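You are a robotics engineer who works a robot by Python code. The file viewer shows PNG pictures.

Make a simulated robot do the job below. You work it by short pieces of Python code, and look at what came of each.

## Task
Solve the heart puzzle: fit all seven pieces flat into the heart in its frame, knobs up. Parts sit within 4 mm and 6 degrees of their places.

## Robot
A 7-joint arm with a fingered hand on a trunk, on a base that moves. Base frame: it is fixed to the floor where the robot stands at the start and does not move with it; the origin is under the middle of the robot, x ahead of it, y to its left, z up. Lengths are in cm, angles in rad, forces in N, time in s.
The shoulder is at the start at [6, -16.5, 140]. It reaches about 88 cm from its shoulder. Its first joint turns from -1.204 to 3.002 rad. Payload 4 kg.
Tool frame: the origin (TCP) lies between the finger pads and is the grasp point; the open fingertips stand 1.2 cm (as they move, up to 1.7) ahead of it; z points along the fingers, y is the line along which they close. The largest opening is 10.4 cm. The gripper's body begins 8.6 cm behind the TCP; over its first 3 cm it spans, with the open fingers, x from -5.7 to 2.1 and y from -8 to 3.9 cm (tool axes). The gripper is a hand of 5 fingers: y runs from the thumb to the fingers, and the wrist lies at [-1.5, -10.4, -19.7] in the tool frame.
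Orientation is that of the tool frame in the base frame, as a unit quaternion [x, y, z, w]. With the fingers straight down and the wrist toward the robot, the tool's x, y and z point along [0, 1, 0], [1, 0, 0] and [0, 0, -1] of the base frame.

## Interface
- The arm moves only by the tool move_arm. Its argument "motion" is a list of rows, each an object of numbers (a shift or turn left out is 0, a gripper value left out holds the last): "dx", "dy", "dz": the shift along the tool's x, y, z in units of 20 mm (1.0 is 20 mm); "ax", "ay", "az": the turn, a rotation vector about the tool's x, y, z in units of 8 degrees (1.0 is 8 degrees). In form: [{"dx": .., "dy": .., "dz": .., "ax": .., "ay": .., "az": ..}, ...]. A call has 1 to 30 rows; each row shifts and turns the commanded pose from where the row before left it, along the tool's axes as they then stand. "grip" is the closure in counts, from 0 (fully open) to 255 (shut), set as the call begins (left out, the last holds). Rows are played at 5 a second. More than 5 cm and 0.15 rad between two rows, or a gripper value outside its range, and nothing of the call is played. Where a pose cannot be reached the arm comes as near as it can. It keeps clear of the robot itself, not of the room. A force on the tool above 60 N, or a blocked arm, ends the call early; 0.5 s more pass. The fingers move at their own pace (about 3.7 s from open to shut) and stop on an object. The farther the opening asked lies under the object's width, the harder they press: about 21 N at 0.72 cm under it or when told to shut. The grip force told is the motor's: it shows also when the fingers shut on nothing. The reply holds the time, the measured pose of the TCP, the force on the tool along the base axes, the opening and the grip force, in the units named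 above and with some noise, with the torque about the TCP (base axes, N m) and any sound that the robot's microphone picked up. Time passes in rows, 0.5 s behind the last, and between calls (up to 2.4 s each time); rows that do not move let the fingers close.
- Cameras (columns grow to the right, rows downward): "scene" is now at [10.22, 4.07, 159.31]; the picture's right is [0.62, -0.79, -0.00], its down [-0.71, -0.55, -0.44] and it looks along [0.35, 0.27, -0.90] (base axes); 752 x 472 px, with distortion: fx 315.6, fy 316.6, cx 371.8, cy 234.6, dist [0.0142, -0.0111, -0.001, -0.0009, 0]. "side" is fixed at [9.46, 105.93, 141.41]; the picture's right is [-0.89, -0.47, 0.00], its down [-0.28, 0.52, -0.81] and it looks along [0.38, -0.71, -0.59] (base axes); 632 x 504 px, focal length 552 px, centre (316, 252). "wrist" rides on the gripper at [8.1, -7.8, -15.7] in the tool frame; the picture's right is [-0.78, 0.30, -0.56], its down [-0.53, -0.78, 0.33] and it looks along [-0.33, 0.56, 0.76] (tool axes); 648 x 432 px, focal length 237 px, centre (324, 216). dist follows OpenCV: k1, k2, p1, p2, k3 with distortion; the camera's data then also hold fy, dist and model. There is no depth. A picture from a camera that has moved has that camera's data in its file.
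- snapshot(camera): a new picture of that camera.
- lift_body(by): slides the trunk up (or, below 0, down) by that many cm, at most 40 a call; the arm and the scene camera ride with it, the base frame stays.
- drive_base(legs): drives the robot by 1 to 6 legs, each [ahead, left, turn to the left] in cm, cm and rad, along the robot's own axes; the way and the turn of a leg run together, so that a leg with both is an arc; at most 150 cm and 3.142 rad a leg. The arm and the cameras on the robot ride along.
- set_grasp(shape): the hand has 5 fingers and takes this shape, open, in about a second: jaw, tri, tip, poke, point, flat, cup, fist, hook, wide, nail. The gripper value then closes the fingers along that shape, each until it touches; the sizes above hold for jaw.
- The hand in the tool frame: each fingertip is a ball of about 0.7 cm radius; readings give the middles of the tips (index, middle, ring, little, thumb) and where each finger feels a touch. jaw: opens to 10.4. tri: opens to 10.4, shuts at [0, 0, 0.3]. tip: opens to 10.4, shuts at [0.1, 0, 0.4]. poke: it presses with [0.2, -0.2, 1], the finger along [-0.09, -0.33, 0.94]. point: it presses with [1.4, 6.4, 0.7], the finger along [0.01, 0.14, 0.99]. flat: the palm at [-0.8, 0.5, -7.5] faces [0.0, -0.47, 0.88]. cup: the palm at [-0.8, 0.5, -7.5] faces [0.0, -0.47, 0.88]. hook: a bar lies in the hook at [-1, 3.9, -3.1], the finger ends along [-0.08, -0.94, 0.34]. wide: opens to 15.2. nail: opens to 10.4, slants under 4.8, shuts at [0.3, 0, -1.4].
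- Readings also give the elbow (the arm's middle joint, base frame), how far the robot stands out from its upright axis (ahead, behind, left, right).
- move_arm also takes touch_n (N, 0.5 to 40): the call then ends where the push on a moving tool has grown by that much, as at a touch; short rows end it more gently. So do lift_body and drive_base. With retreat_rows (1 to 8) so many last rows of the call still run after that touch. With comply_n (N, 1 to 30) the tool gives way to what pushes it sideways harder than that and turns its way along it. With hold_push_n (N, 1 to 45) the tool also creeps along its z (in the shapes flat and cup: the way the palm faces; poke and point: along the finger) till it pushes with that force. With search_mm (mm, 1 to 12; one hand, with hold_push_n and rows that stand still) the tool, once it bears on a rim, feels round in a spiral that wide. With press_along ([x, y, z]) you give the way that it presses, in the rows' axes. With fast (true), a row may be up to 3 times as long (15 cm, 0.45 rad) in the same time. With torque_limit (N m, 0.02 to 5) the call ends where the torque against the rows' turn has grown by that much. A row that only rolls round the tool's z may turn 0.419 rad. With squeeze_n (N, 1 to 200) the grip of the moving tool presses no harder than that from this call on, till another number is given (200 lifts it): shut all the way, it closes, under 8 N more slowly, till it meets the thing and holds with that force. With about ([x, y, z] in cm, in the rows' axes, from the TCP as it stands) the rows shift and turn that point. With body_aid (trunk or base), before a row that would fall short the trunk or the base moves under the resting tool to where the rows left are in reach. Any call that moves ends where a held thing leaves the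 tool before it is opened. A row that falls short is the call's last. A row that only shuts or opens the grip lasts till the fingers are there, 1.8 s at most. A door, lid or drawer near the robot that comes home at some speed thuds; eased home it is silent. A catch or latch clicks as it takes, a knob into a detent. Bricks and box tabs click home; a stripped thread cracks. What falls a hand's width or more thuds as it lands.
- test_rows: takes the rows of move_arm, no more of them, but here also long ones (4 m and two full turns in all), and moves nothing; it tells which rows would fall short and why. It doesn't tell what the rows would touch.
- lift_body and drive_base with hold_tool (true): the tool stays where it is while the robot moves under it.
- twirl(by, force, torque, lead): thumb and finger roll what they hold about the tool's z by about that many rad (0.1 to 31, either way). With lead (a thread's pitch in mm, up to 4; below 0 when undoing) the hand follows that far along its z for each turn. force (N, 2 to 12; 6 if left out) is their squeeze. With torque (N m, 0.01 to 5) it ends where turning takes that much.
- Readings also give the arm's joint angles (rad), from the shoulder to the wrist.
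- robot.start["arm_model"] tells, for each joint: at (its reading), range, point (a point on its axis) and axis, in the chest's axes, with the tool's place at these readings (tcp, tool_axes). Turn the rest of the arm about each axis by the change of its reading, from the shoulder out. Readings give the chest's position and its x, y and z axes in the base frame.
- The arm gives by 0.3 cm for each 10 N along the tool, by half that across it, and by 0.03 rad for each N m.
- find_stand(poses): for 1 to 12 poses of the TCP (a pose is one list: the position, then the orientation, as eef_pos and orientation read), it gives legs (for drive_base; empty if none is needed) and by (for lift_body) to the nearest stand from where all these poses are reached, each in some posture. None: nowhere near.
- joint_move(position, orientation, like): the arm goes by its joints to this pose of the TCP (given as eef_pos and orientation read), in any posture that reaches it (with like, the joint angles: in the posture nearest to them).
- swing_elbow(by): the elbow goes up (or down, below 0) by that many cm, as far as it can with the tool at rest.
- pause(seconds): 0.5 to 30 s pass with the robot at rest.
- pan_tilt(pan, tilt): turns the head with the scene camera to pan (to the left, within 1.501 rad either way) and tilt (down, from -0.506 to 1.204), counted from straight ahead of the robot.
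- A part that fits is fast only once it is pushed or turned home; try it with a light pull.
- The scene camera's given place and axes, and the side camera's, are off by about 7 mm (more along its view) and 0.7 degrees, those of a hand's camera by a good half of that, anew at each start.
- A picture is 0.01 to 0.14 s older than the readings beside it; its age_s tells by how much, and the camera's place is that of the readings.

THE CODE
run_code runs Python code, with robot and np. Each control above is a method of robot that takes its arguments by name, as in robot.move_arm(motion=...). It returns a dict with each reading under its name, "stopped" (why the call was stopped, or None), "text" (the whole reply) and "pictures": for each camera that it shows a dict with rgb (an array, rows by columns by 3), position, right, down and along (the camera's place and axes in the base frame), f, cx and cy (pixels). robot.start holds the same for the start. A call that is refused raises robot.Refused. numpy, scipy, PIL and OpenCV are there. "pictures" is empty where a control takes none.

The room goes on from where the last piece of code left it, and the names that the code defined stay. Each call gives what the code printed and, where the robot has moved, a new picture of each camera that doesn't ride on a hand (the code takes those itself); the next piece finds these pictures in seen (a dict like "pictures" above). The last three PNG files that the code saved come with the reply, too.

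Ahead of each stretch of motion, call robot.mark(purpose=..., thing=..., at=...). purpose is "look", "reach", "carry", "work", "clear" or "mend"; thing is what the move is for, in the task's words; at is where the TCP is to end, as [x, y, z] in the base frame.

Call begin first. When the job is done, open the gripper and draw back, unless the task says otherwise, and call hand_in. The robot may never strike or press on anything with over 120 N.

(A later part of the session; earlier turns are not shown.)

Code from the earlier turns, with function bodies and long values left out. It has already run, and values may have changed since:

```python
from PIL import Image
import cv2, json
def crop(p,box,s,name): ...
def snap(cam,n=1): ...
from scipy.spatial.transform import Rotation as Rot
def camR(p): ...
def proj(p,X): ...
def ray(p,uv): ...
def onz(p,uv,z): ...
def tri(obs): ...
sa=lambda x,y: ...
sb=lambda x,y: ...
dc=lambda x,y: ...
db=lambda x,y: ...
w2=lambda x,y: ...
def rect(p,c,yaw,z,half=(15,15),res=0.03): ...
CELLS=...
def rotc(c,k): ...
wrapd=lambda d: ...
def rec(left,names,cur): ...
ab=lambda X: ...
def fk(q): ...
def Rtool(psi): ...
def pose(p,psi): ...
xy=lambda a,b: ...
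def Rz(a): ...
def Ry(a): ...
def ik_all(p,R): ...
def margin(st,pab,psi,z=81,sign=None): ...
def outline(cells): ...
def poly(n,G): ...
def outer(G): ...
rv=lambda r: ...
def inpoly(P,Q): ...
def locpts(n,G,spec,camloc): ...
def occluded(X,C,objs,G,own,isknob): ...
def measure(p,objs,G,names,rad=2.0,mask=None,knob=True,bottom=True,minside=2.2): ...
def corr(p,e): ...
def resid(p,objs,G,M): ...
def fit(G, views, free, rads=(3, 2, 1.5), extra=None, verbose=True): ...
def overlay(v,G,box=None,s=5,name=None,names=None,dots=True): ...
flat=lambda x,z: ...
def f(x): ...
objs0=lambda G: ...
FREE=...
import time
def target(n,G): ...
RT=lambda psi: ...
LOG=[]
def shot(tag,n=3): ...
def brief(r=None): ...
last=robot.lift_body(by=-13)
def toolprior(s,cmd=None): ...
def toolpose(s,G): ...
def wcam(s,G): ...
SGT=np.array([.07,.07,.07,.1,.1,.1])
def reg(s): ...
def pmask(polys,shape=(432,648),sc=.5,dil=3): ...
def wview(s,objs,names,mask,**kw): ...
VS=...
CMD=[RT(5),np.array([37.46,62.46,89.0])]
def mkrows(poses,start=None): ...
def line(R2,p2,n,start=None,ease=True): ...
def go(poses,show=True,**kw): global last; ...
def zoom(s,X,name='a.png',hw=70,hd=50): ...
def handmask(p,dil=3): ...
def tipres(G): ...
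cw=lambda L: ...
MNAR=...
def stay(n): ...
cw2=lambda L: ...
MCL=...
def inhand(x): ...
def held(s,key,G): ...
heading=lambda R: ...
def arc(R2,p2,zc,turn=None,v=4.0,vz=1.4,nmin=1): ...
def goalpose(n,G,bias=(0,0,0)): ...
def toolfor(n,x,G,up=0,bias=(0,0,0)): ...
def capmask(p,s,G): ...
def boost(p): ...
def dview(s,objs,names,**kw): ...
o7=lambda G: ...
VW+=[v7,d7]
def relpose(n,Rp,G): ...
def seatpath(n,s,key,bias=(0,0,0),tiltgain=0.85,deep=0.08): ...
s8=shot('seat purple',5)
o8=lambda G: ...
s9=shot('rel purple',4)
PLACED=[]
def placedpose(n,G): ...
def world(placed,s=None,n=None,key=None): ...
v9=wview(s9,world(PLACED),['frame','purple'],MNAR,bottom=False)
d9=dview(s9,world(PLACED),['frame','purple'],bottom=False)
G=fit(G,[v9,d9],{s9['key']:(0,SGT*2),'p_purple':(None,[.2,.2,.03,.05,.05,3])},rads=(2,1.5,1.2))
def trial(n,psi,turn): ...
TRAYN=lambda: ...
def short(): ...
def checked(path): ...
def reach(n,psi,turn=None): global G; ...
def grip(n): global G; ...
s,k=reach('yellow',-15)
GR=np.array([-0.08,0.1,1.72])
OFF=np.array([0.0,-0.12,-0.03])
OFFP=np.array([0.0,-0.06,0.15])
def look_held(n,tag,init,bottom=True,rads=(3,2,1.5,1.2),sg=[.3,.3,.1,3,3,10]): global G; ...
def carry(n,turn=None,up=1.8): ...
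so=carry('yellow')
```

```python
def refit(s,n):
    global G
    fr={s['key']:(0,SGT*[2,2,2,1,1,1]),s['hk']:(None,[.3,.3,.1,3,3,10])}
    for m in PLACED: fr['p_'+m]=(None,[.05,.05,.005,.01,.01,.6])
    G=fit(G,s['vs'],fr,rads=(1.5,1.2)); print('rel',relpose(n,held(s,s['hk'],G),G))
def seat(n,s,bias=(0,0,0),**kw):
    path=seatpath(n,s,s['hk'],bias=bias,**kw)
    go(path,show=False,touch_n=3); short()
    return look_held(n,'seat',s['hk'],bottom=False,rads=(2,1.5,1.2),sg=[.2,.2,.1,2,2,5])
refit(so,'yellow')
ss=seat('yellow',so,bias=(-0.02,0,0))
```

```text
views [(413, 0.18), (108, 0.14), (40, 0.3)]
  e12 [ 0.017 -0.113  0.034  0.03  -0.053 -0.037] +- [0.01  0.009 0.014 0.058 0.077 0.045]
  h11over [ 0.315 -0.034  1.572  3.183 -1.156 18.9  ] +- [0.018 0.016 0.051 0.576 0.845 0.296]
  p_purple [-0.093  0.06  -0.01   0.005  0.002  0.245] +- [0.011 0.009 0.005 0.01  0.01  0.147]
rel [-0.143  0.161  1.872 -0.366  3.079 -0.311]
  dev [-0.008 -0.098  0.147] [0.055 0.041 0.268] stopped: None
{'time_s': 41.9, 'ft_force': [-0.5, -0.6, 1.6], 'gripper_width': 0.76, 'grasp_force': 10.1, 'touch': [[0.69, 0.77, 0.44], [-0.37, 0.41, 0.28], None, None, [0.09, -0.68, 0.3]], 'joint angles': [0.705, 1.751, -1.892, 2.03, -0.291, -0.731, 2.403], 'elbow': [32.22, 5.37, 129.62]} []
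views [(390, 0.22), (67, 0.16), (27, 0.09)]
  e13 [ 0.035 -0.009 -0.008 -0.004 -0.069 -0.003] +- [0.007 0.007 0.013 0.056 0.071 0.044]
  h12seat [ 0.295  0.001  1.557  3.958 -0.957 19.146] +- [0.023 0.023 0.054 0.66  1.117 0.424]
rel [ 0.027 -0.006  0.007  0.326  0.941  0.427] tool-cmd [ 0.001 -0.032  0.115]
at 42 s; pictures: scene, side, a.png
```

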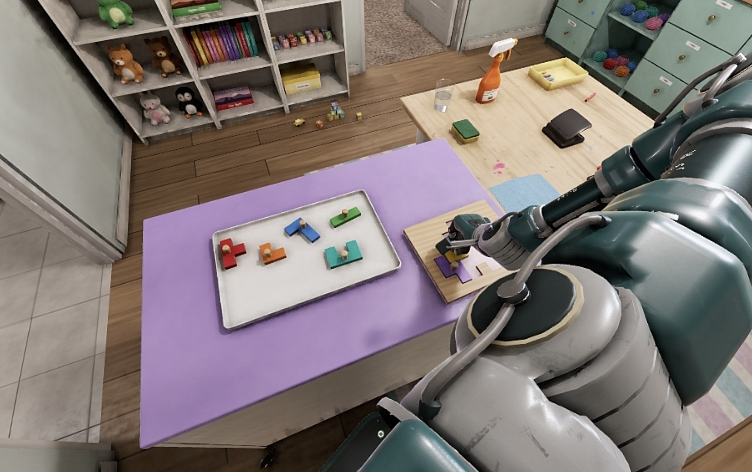

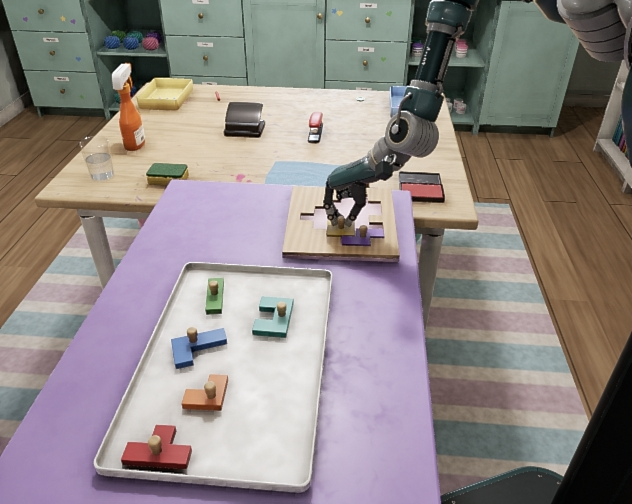

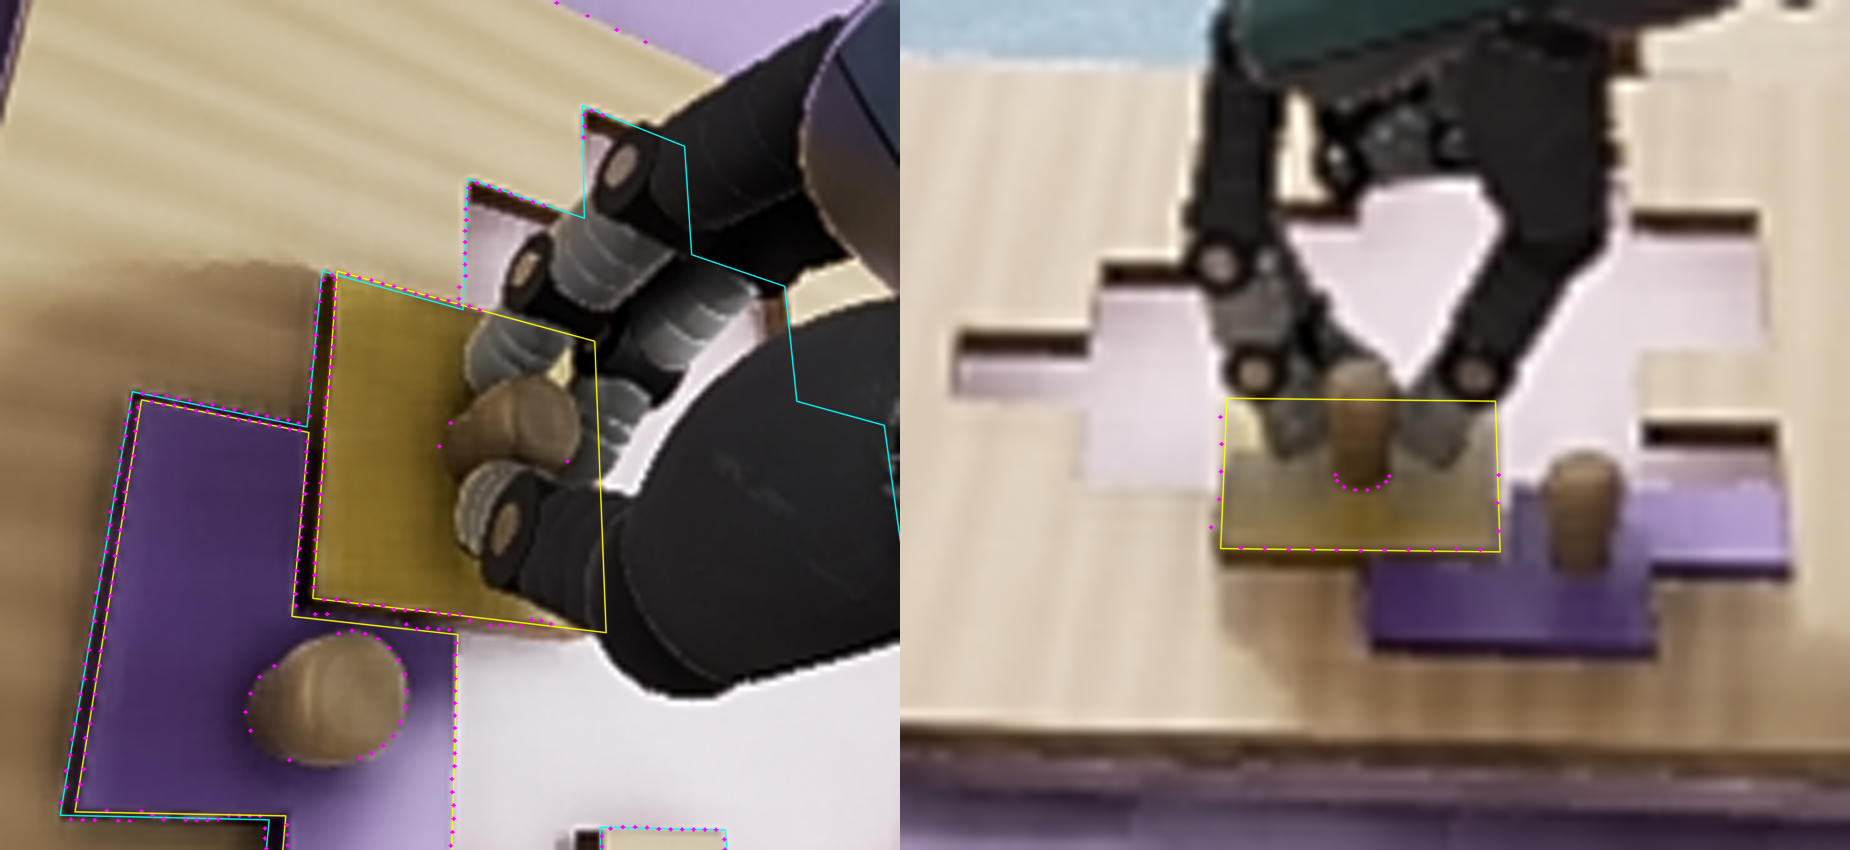

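```python
def release(n,ss,grip=182):
    global G
    robot.mark(purpose='clear',thing=n+' piece',at=CMD[1].tolist())
    go(stay(1),show=False,grip=grip); short()
    s=shot('rel '+n,4)
    PLACED.append(n); G['p_'+n]=relpose(n,held(ss,ss['hk'],G),G)*[1,1,0,0,0,1]
    v=wview(s,world(PLACED),['frame']+PLACED,MNAR,bottom=False); d=dview(s,world(PLACED),list(PLACED),bottom=False)
    fr={s['key']:(0,SGT*[2,2,2,1,1,1])}
    for m in PLACED: fr['p_'+m]=(None,[.2,.2,.02,.01,.01,3] if m==n else [.05,.05,.005,.01,.01,.6])
    G=fit(G,[v,d],fr,rads=(2,1.5,1.2)); s['vs']=[v,d]
    overlay(v,G,box=(200,150,400,340),name='c.png'); return s
sr=release('yellow',ss)
s,k=reach('blue',-35)
if not last['stopped'] and np.abs(k-GR).max()<0.25: s=grip('blue')
```

```text
dev [-0.018 -0.088  0.117] [-0.022 -0.044  0.265] stopped: None
{'time_s': 43.6, 'ft_force': [-0.5, -1.0, 0.5], 'gripper_width': 3.03, 'grasp_force': 0.0, 'touch': None, 'joint angles': [0.705, 1.751, -1.892, 2.03, -0.291, -0.731, 2.403], 'elbow': [32.08, 4.94, 129.86]} []
views [(448, 0.19), (93, 0.22)]
  e14 [ 0.021 -0.015 -0.014  0.027 -0.094  0.035] +- [0.009 0.009 0.013 0.059 0.074 0.047]
  p_purple [-0.117  0.059 -0.01   0.005  0.002  0.22 ] +- [0.012 0.009 0.005 0.01  0.01  0.152]
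  p_yellow [ 0.008  0.08  -0.006  0.     0.     0.563] +- [0.016 0.015 0.018 0.01  0.01  0.357]
  dev [ 0.035  0.234 -0.054] [-0.147  0.176 -0.101] stopped: None
{'time_s': 47.8, 'ft_force': [0.0, 0.1, 1.1], 'gripper_width': 3.04, 'grasp_force': 0.2, 'touch': None, 'joint angles': [0.955, 0.766, -1.424, 1.457, 0.506, -1.401, 1.887], 'elbow': [40.74, 31.27, 112.5]} []
views [(517, 0.26)]
  e15 [ 0.05  -0.029  0.089 -0.011 -0.043  0.051] +- [0.005 0.005 0.014 0.04  0.099 0.021]
knob in tool [-0.305  0.048  1.768] tool-cmd [0.096 0.096 0.017]
  dev [ 0.045  0.254 -0.094] [-0.22   0.264 -0.101] stopped: None
{'time_s': 49.5, 'ft_force': [-0.2, 0.1, 0.9], 'gripper_width': 0.73, 'grasp_force': 7.2, 'touch': [[0.43, 0.36, 0.39], [-0.62, 0.64, 0.52], None, None, [-0.1, -0.76, 0.35]], 'joint angles': [0.955, 0.764, -1.424, 1.456, 0.506, -1.401, 1.887], 'elbow': [40.3, 31.35, 112.53]} []
views [(488, 0.22), (50, 0.14)]
  e16 [ 0.044 -0.014  0.053 -0.071  0.085  0.071] +- [0.006 0.006 0.017 0.044 0.114 0.022]
  hg_blue [ 0.05   0.138  1.696  1.272  0.759 53.387] +- [0.024 0.032 0.055 0.744 0.787 0.548]
at 50 s; pictures: scene, side, c.png, a.png, b.png
```

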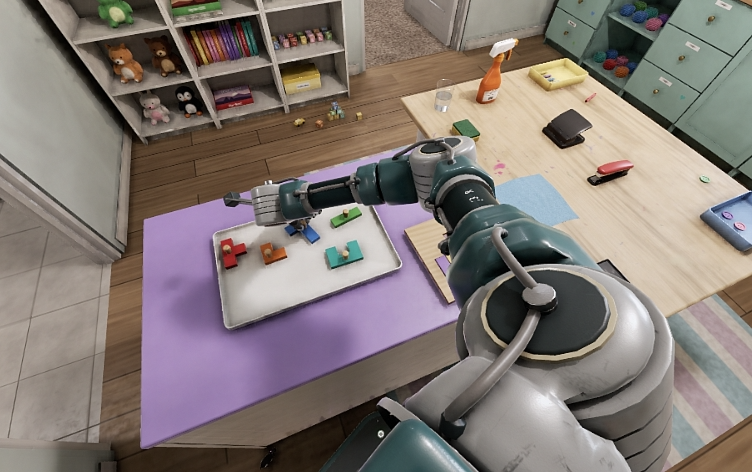

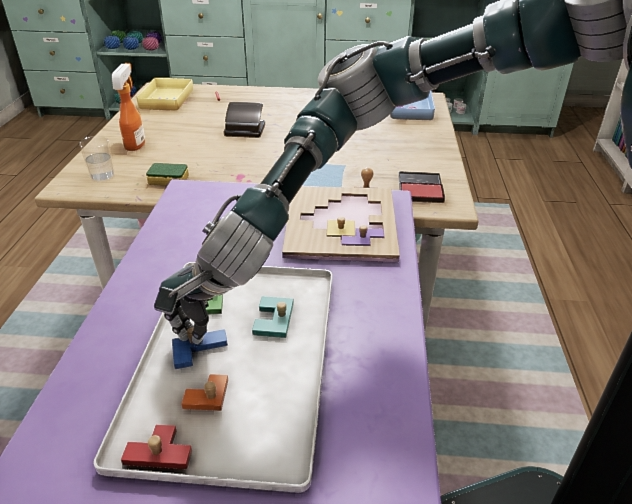

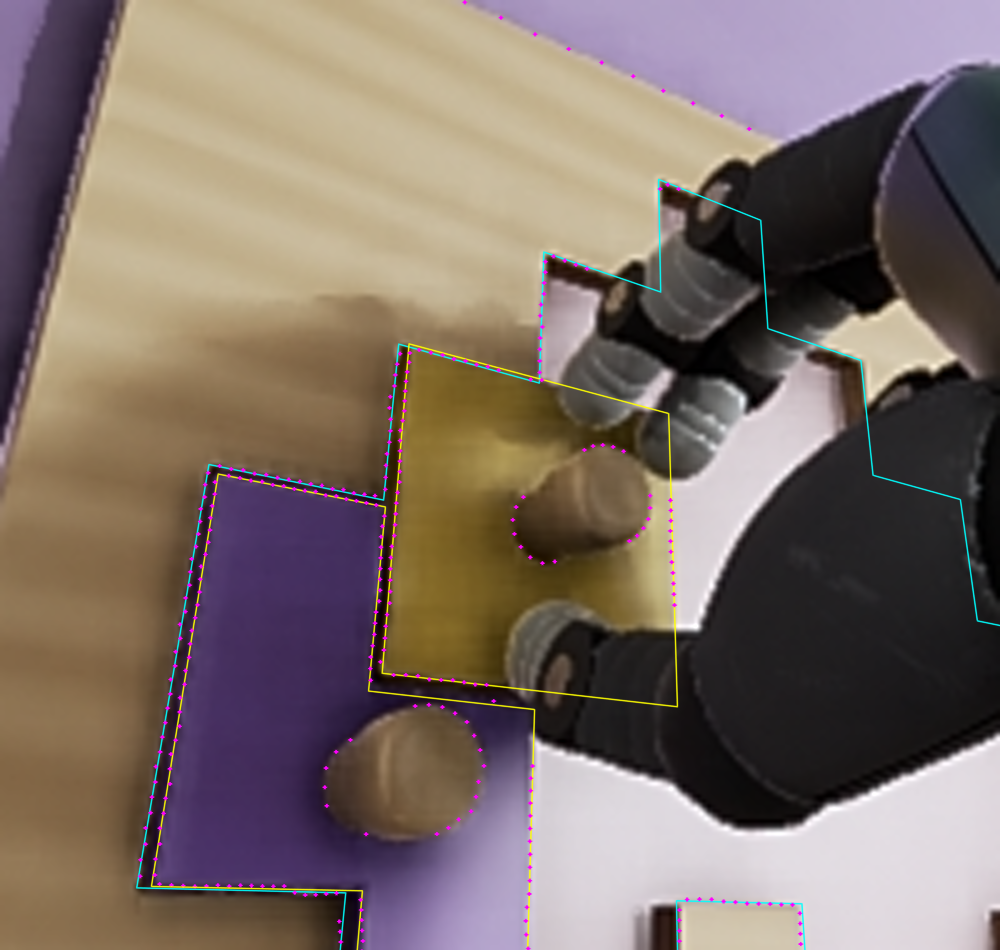

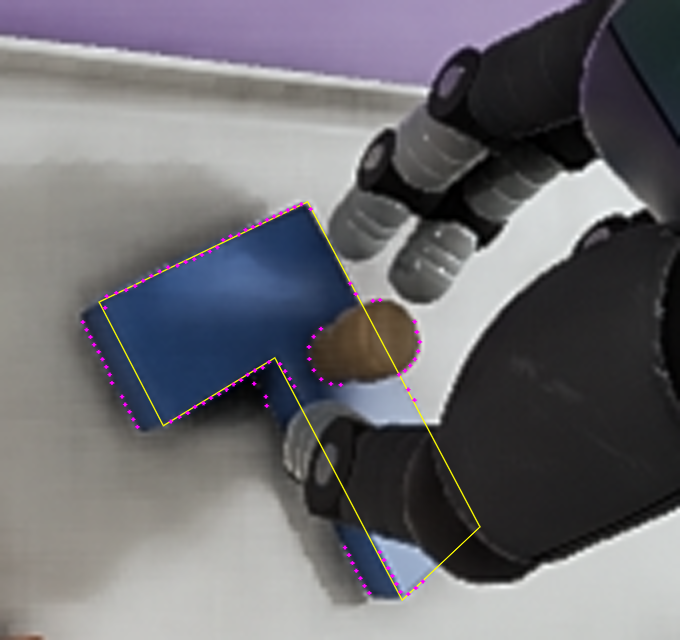

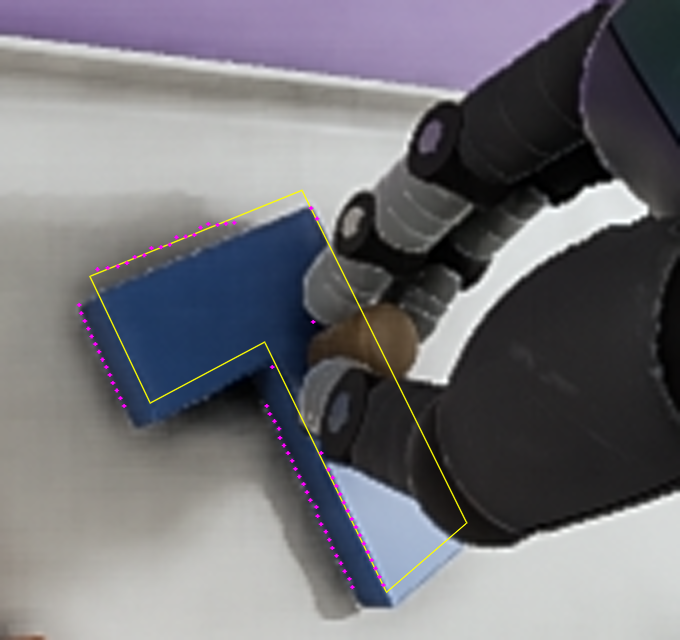

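```python
MCL0=MCL.copy()
def clmask(s):
    reg(s); p=wcam(s,G); R,t=toolpose(s,G); m=MCL0.astype(np.uint8); ft=np.array(s['r']['fingertips'])
    for i,d in((0,[0,1.0,-1.2]),(1,[0,1.0,-1.2]),(4,[0,-.8,-1.6])):
        for x in np.linspace(0,1.5,6):
            q=R@(ft[i]+np.array(d)*x)+t; u=proj(p,q)[0]; cv2.circle(m,(int(u[0]),int(u[1])),int(.68*p['f']/((q-p['position'])@p['along'])+2),1,-1)
    return m>0
def gripfit(n,s,k):
    global G,MCL
    MCL=clmask(s); key='hg_'+n; o=world(PLACED,s,n,key); best=None
    v=wview(s,o,[n],MCL); d=dview(s,o,[n])
    for dx in(-.12,0.05,.2):
        for dy in(-6,0,6):
            G[key]=np.r_[k[0]+dx,0.05,k[2],0,0,wrapd(G['t_'+n][2]-heading(CMD[0]))+dy]
            H=fit(G,[v],{key:(None,[.3,.3,.05,1,1,10])},rads=(4,2.5,1.5),verbose=False)
            sc=np.exp(-resid(v['cam'](H),o(H),H,v['M'])**2/.3).sum()
            if best is None or sc>best[0]: best=(sc,H)
    G=fit(best[1],[v],{key:(None,[.3,.3,.05,2,2,10])},rads=(1.5,1.2))
    overlay(v,G,box=(230,170,400,330),s=4,name='b.png',names=[n])
def grip(n,k):
    go(stay(1),show=False,grip=255,squeeze_n=10); short()
    s=shot('grip '+n); gripfit(n,s,k); return s
gripfit('blue',s,k)
```

```text
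views [(118, 0.12)]
  hg_blue [-0.261 -0.098  1.698  1.685  1.309 53.552] +- [0.015 0.016 0.038 0.717 0.579 0.209]
at 50 s; pictures: b.png
```

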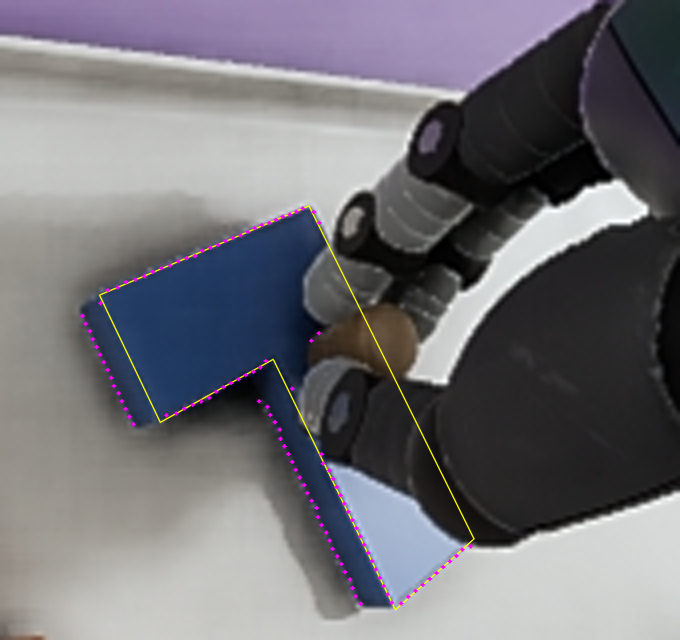

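```python
def look_held(n,tag,init,bottom=True,rads=(3,2,1.5,1.2),sg=[.3,.3,.1,3,3,10],s=None):
    global G,MCL
    s=s or shot(tag+' '+n,5); key='h%d'%len(LOG)+tag; G[key]=G[init].copy(); s['hk']=key; MCL=clmask(s)
    o=world(PLACED,s,n,key)
    vs=[wview(s,o,['frame']+PLACED,MCL,bottom=False),wview(s,o,[n],MCL,bottom=bottom),dview(s,o,[n],bottom=bottom)]
    G=fit(G,vs,{s['key']:(0,SGT*[2,2,2,1,1,1]),key:(None,sg)},rads=rads)
    print('rel',relpose(n,held(s,key,G),G),'tool-cmd',toolpose(s,G)[1]-CMD[1]); s['vs']=vs; showheld(s,n); return s
def showheld(s,n):
    vs=s['vs']
    a=overlay(dict(vs[0],M={**vs[0]['M'],**vs[1]['M']}),G,box=(215,165,395,335),names=['frame',n]+PLACED)
    b=overlay(vs[2],G,box=(295,180,390,265),s=10,names=[n]); Image.fromarray(np.hstack([a,b])).save('a.png')
so=carry('blue')
```

```text
dev [-0.149  0.09   0.18 ] [0.154 0.003 0.064] stopped: None
{'time_s': 53.5, 'ft_force': [-1.3, 0.5, 0.1], 'gripper_width': 0.82, 'grasp_force': 7.4, 'touch': [[0.44, 0.35, 0.37], [-0.68, 0.56, 0.37], None, None, [-0.19, -0.76, 0.32]], 'joint angles': [0.908, 1.838, -1.979, 1.592, 0.302, 0.401, 0.96], 'elbow': [29.63, 3.51, 131.0]} []
views [(563, 0.18), (118, 0.19), (27, 0.11)]
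  e17 [-0.008 -0.005 -0.011 -0.098  0.049 -0.06 ] +- [0.006 0.008 0.008 0.054 0.063 0.031]
  h16over [-0.335 -0.099  1.691  2.705 -0.121 54.687] +- [0.017 0.012 0.033 0.644 0.366 0.201]
rel [-0.009  0.103  1.874 -1.629  1.137  1.125] tool-cmd [-0.112  0.065  0.165]
at 54 s; pictures: scene, side, a.png
```

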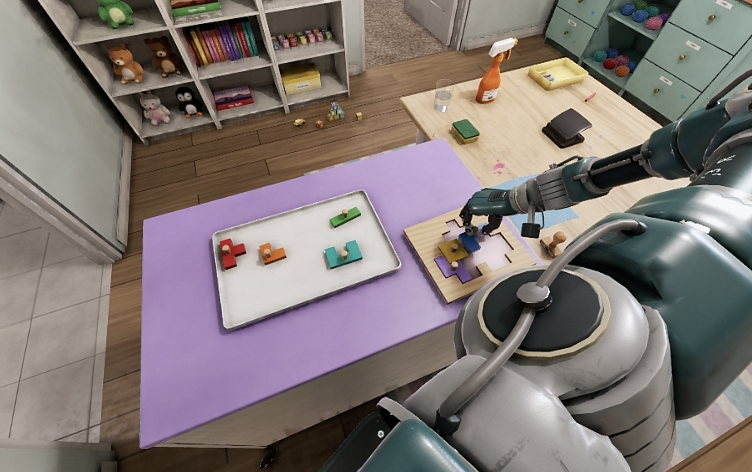

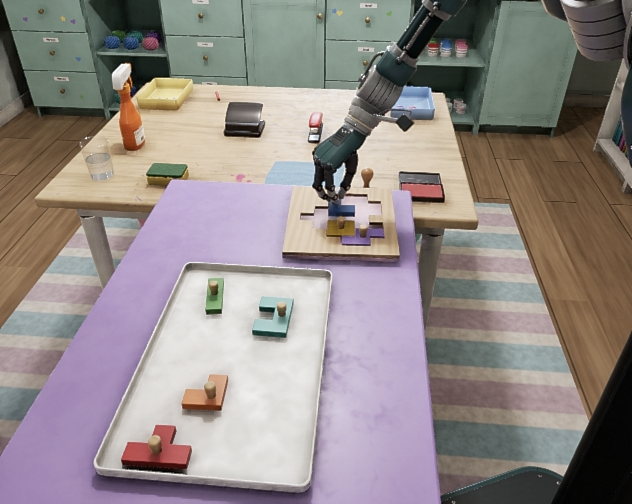

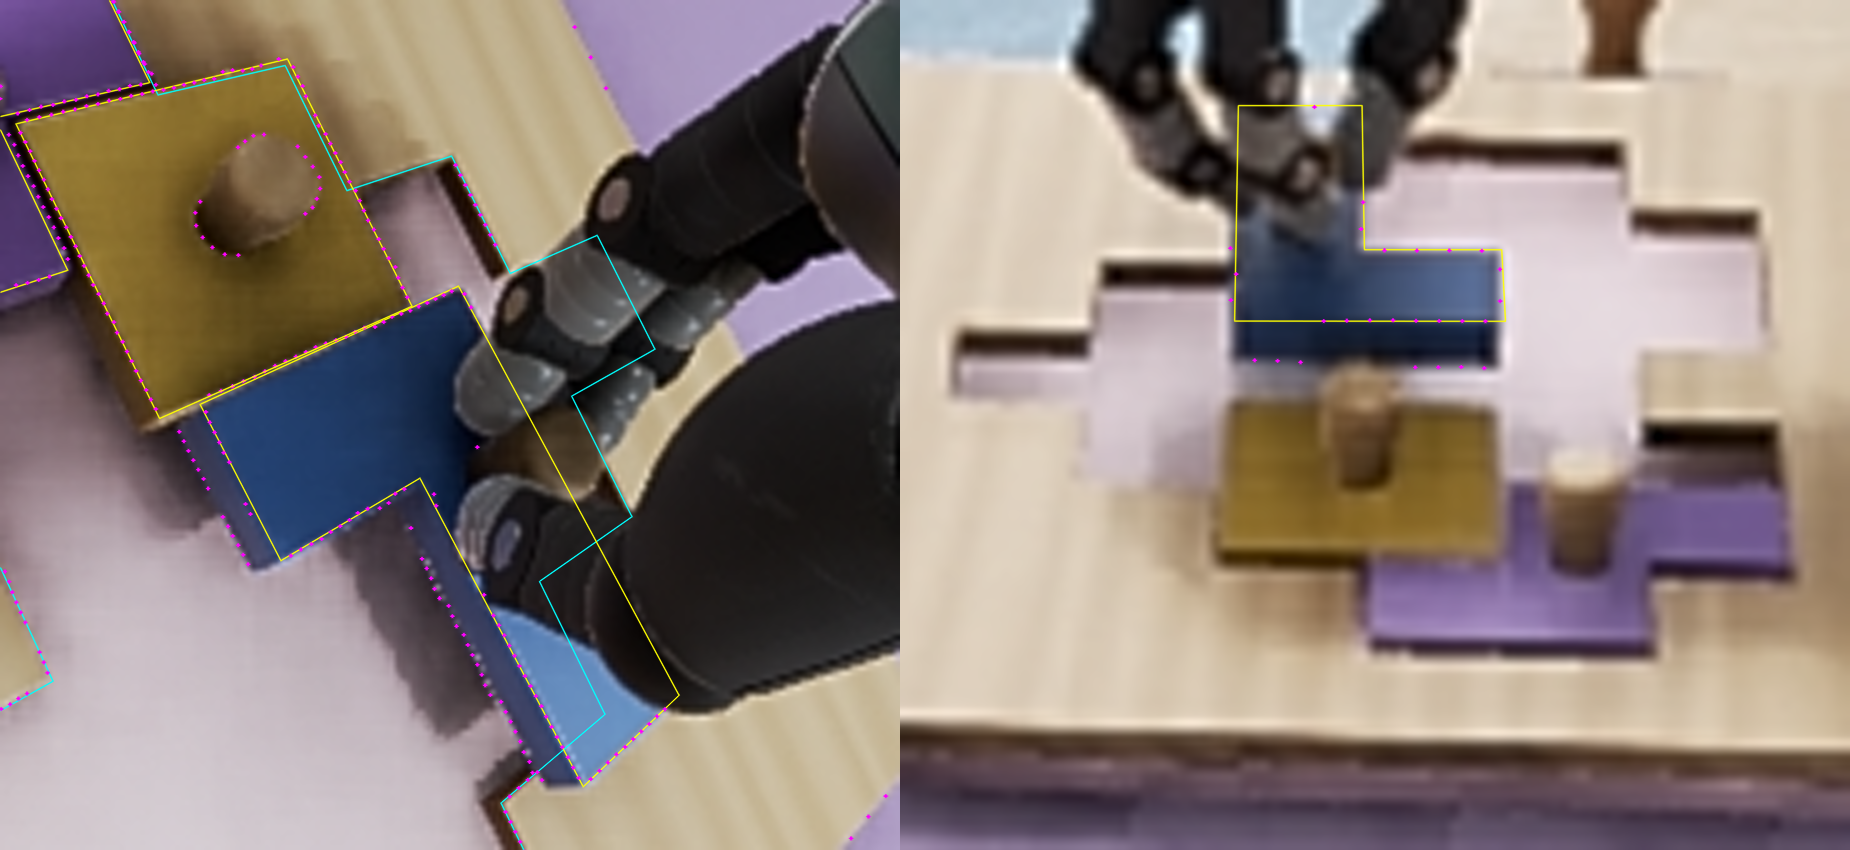

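```python
VB=VW+sr['vs']+so['vs']
FR=dict(FREE); FR.update({sr['key']:(0,SGT),so['key']:(0,SGT),so['hk']:(None,[.3,.3,.2,3,3,10]),'p_purple':(None,[.2,.2,.005,.01,.01,3]),'p_yellow':(None,[.2,.2,.005,.01,.01,3])})
for m in PLACED: G['p_'+m][2:5]=0
t0=time.time()
G=fit(G,VS+VB,FR,rads=(1.5,1.2),extra=tipres,verbose=['cw','cd','c','g','gf','w','d','h','kn','zt','zf','frame',so['hk'],so['key'],'p_purple','p_yellow','k_blue']); print(time.time()-t0)
print('rel',relpose('blue',held(so,so['hk'],G),G))
```

```text
views [(353, 0.13), (867, 0.14), (388, 0.08), (325, 0.12), (490, 0.11), (454, 0.13), (608, 0.13), (555, 0.14), (490, 0.14), (327, 0.11), (218, 0.16), (455, 0.18), (89, 0.21), (563, 0.12), (118, 0.19), (27, 0.13)]
  cd [ 0.259  0.095  0.322 -0.003  0.328 -0.011] +- [0.112 0.099 0.129 0.052 0.065 0.061]
  cw [-0.083  0.537 -0.026  0.144  0.286 -0.071] +- [0.033 0.037 0.074 0.058 0.055 0.063]
  c [2.796] +- [0.004]
  g [0.081] +- [0.003]
  gf [0.064] +- [0.005]
  h [1.083] +- [0.007]
  d [0.687] +- [0.012]
  w [2.595 2.702] +- [0.008 0.01 ]
  kn [0.613 0.795 2.226 0.309] +- [0.007 0.007 0.031 0.045]
  zt [79.619] +- [0.074]
  zf [79.823] +- [0.073]
  frame [48.626 18.314 24.797] +- [0.052 0.05  0.079]
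  k_blue [-0.701 -0.012] +- [0.009 0.011]
  e17 [-0.006  0.002 -0.037 -0.025  0.033 -0.051] +- [0.045 0.051 0.032 0.064 0.068 0.053]
  h16over [-0.332 -0.101  1.674  2.848 -0.292 54.594] +- [0.05  0.045 0.073 0.653 0.38  0.217]
  p_purple [-0.051  0.077 -0.     0.    -0.     0.519] +- [0.009 0.008 0.005 0.01  0.01  0.102]
  p_yellow [0.02  0.087 0.    0.    0.    0.452] +- [0.01  0.01  0.005 0.01  0.01  0.217]
44.13687324523926
rel [-0.002  0.093  1.879 -1.794  1.106  1.02 ]
at 54 s; pictures: none, as the robot has not moved
```

```python
ss=seat('blue',so,bias=(0.0,0.04,0),deep=0.05)
```

```text
dev [0.059 0.065 0.153] [-0.339  0.13   0.151] stopped: None
{'time_s': 55.6, 'ft_force': [-0.7, -1.1, 1.4], 'gripper_width': 0.89, 'grasp_force': 7.2, 'touch': [[0.33, 0.45, 0.38], [-0.68, 0.62, 0.37], None, None, [-0.05, -0.81, 0.27]], 'joint angles': [1.007, 1.792, -2.117, 1.534, 0.436, 0.433, 0.838], 'elbow': [30.48, 3.87, 129.25]} []
views [(609, 0.14), (88, 0.15), (18, 0.11)]
  e18 [-0.127  0.042 -0.013  0.02  -0.025  0.017] +- [0.004 0.006 0.007 0.046 0.052 0.024]
  h17seat [-0.296 -0.102  1.643  2.59  -0.158 52.556] +- [0.017 0.018 0.036 0.697 0.466 0.245]
rel [ 0.001  0.015 -0.019 -0.438  0.179 -1.848] tool-cmd [-0.067  0.045  0.137]
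at 56 s; pictures: scene, side, a.png
```

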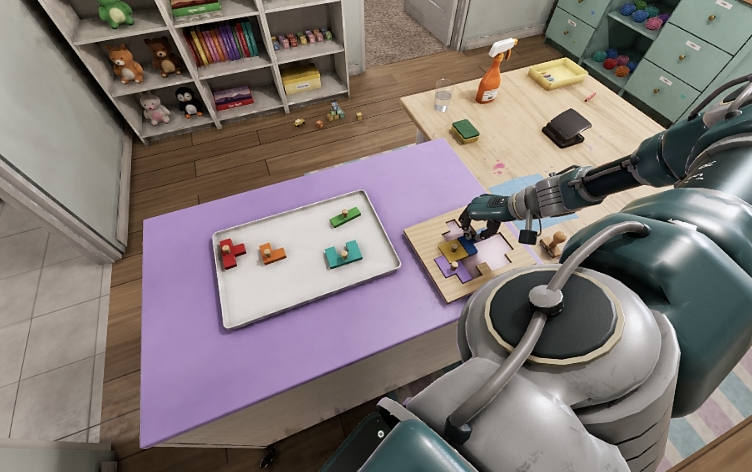

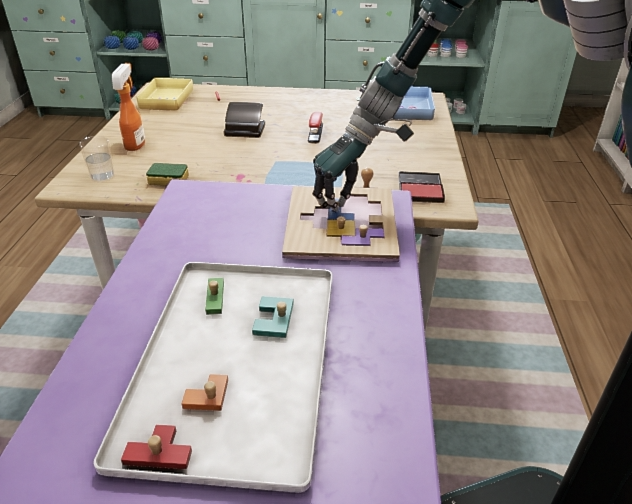

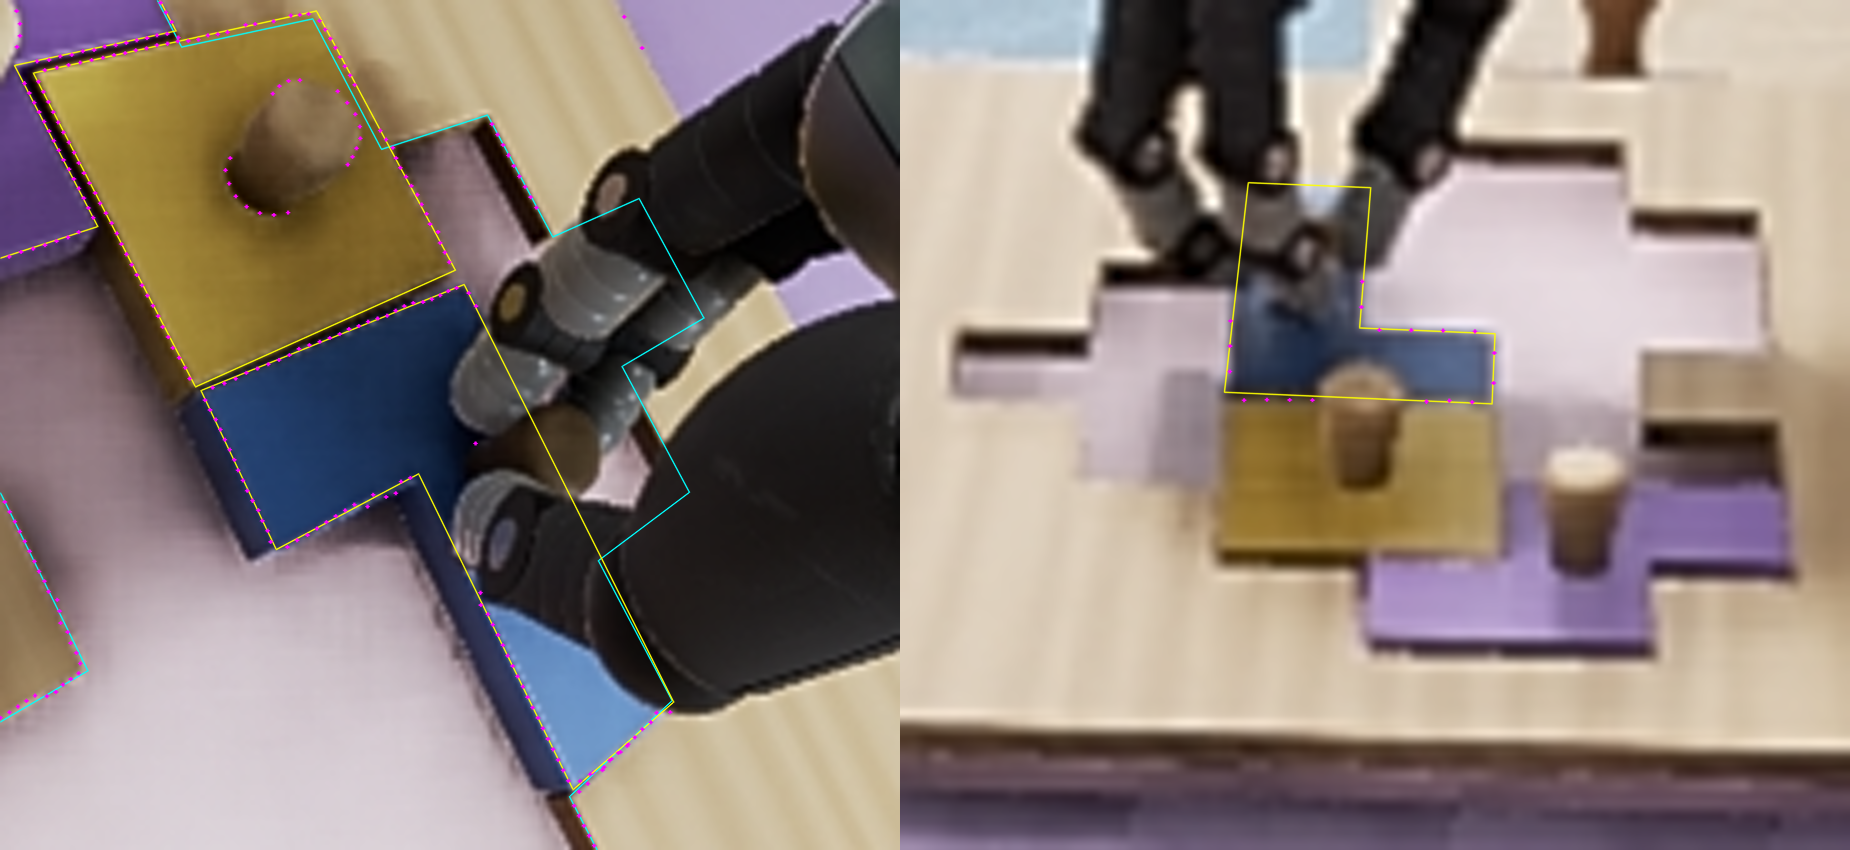

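```python
def nudge(n,s,bias=(0,0,0),dz=0.0):
    Rt,pt=toolpose(s,G); Rp,pp=held(s,s['hk'],G); Rg,pg=goalpose(n,G,bias)
    w=Rot.from_matrix(Rg@Rp.T).as_rotvec(); w[:2]=0; dR=rv(w); d=pg-dR@(pp-pt)-pt; d[2]=dz
    go(line(dR@CMD[0],CMD[1]+d,2,ease=False),show=False); short()
    return look_held(n,'nudge',s['hk'],bottom=False,rads=(2,1.5,1.2),sg=[.2,.2,.05,1,1,5])
ss=nudge('blue',ss,bias=(0,0.04,0))
```

```text
dev [0.076 0.031 0.133] [ 0.227  0.065 -0.053] stopped: None
{'time_s': 56.4, 'ft_force': [-0.3, -0.4, 3.4], 'gripper_width': 0.9, 'grasp_force': 9.8, 'touch': [[0.4, 0.45, 0.4], [-0.66, 0.68, 0.41], None, None, [-0.08, -0.88, 0.23]], 'joint angles': [1.0, 1.782, -2.117, 1.513, 0.422, 0.468, 0.836], 'elbow': [30.8, 4.3, 128.78]} []
views [(605, 0.13), (90, 0.18), (17, 0.16)]
  e19 [-0.122 -0.014 -0.024 -0.058 -0.02  -0.025] +- [0.004 0.006 0.007 0.047 0.052 0.024]
  h18nudge [-0.304 -0.093  1.637  2.95  -0.277 51.008] +- [0.017 0.017 0.03  0.561 0.442 0.246]
rel [ 0.002  0.016 -0.028 -0.298  0.155 -1.797] tool-cmd [-0.066  0.007  0.124]
at 56 s; pictures: scene, side, a.png
```

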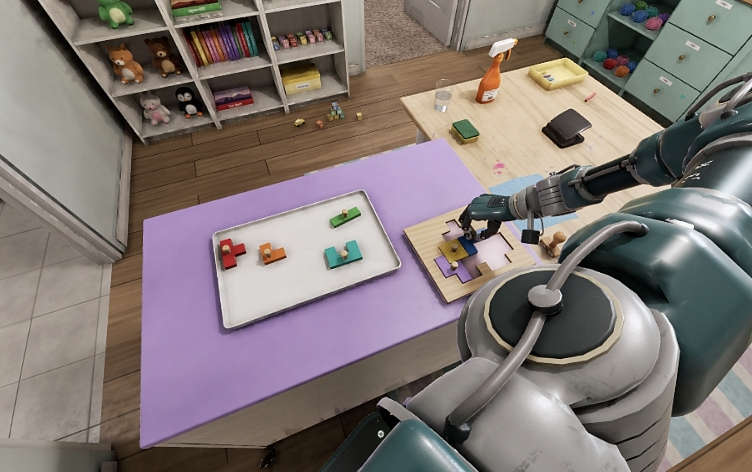

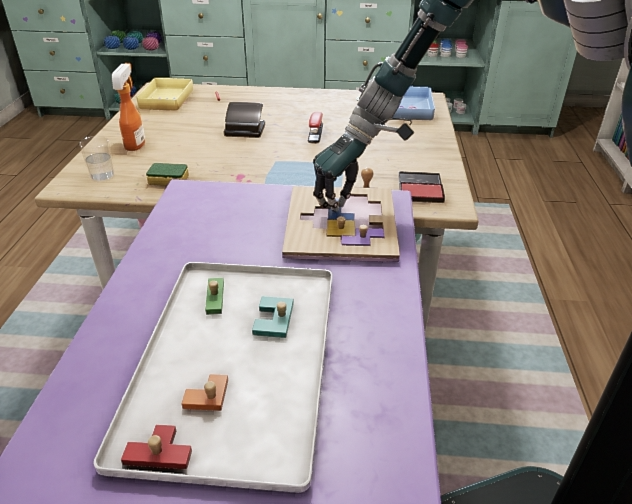

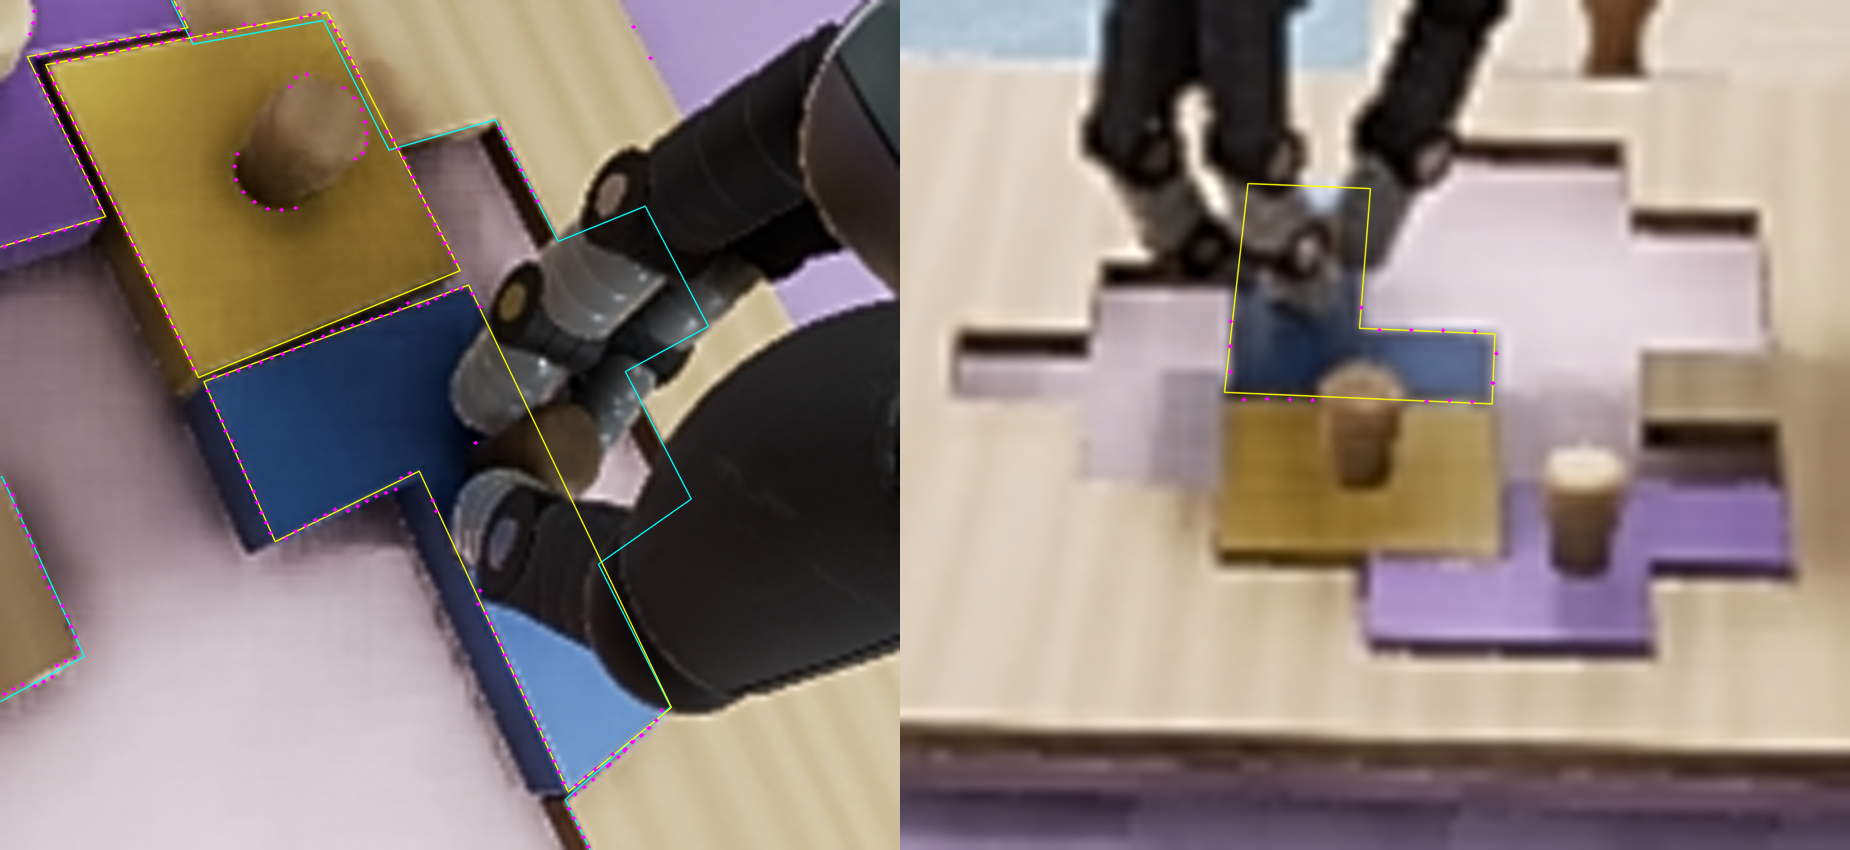

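```python
ss=nudge('blue',ss,bias=(0,0.03,-0.8),dz=0.15)
```

```text
dev [0.037 0.063 0.053] [0.244 0.157 0.008] stopped: None
{'time_s': 57.3, 'ft_force': [-0.3, -1.2, 0.9], 'gripper_width': 0.79, 'grasp_force': 7.2, 'touch': [[0.39, 0.45, 0.41], [-0.75, 0.71, 0.45], None, None, [-0.03, -0.78, 0.27]], 'joint angles': [0.991, 1.782, -2.107, 1.511, 0.403, 0.478, 0.843], 'elbow': [30.59, 4.14, 129.3]} []
views [(608, 0.14), (85, 0.12), (17, 0.11)]
  e20 [-0.072  0.002 -0.041 -0.013 -0.046 -0.088] +- [0.004 0.005 0.007 0.046 0.052 0.024]
  h19nudge [-0.302 -0.097  1.653  3.216 -0.324 49.945] +- [0.017 0.015 0.029 0.606 0.417 0.222]
rel [-0.019  0.082  0.013 -0.433  0.397 -1.896] tool-cmd [-0.099  0.047  0.032]
at 57 s; pictures: scene, side, a.png
```

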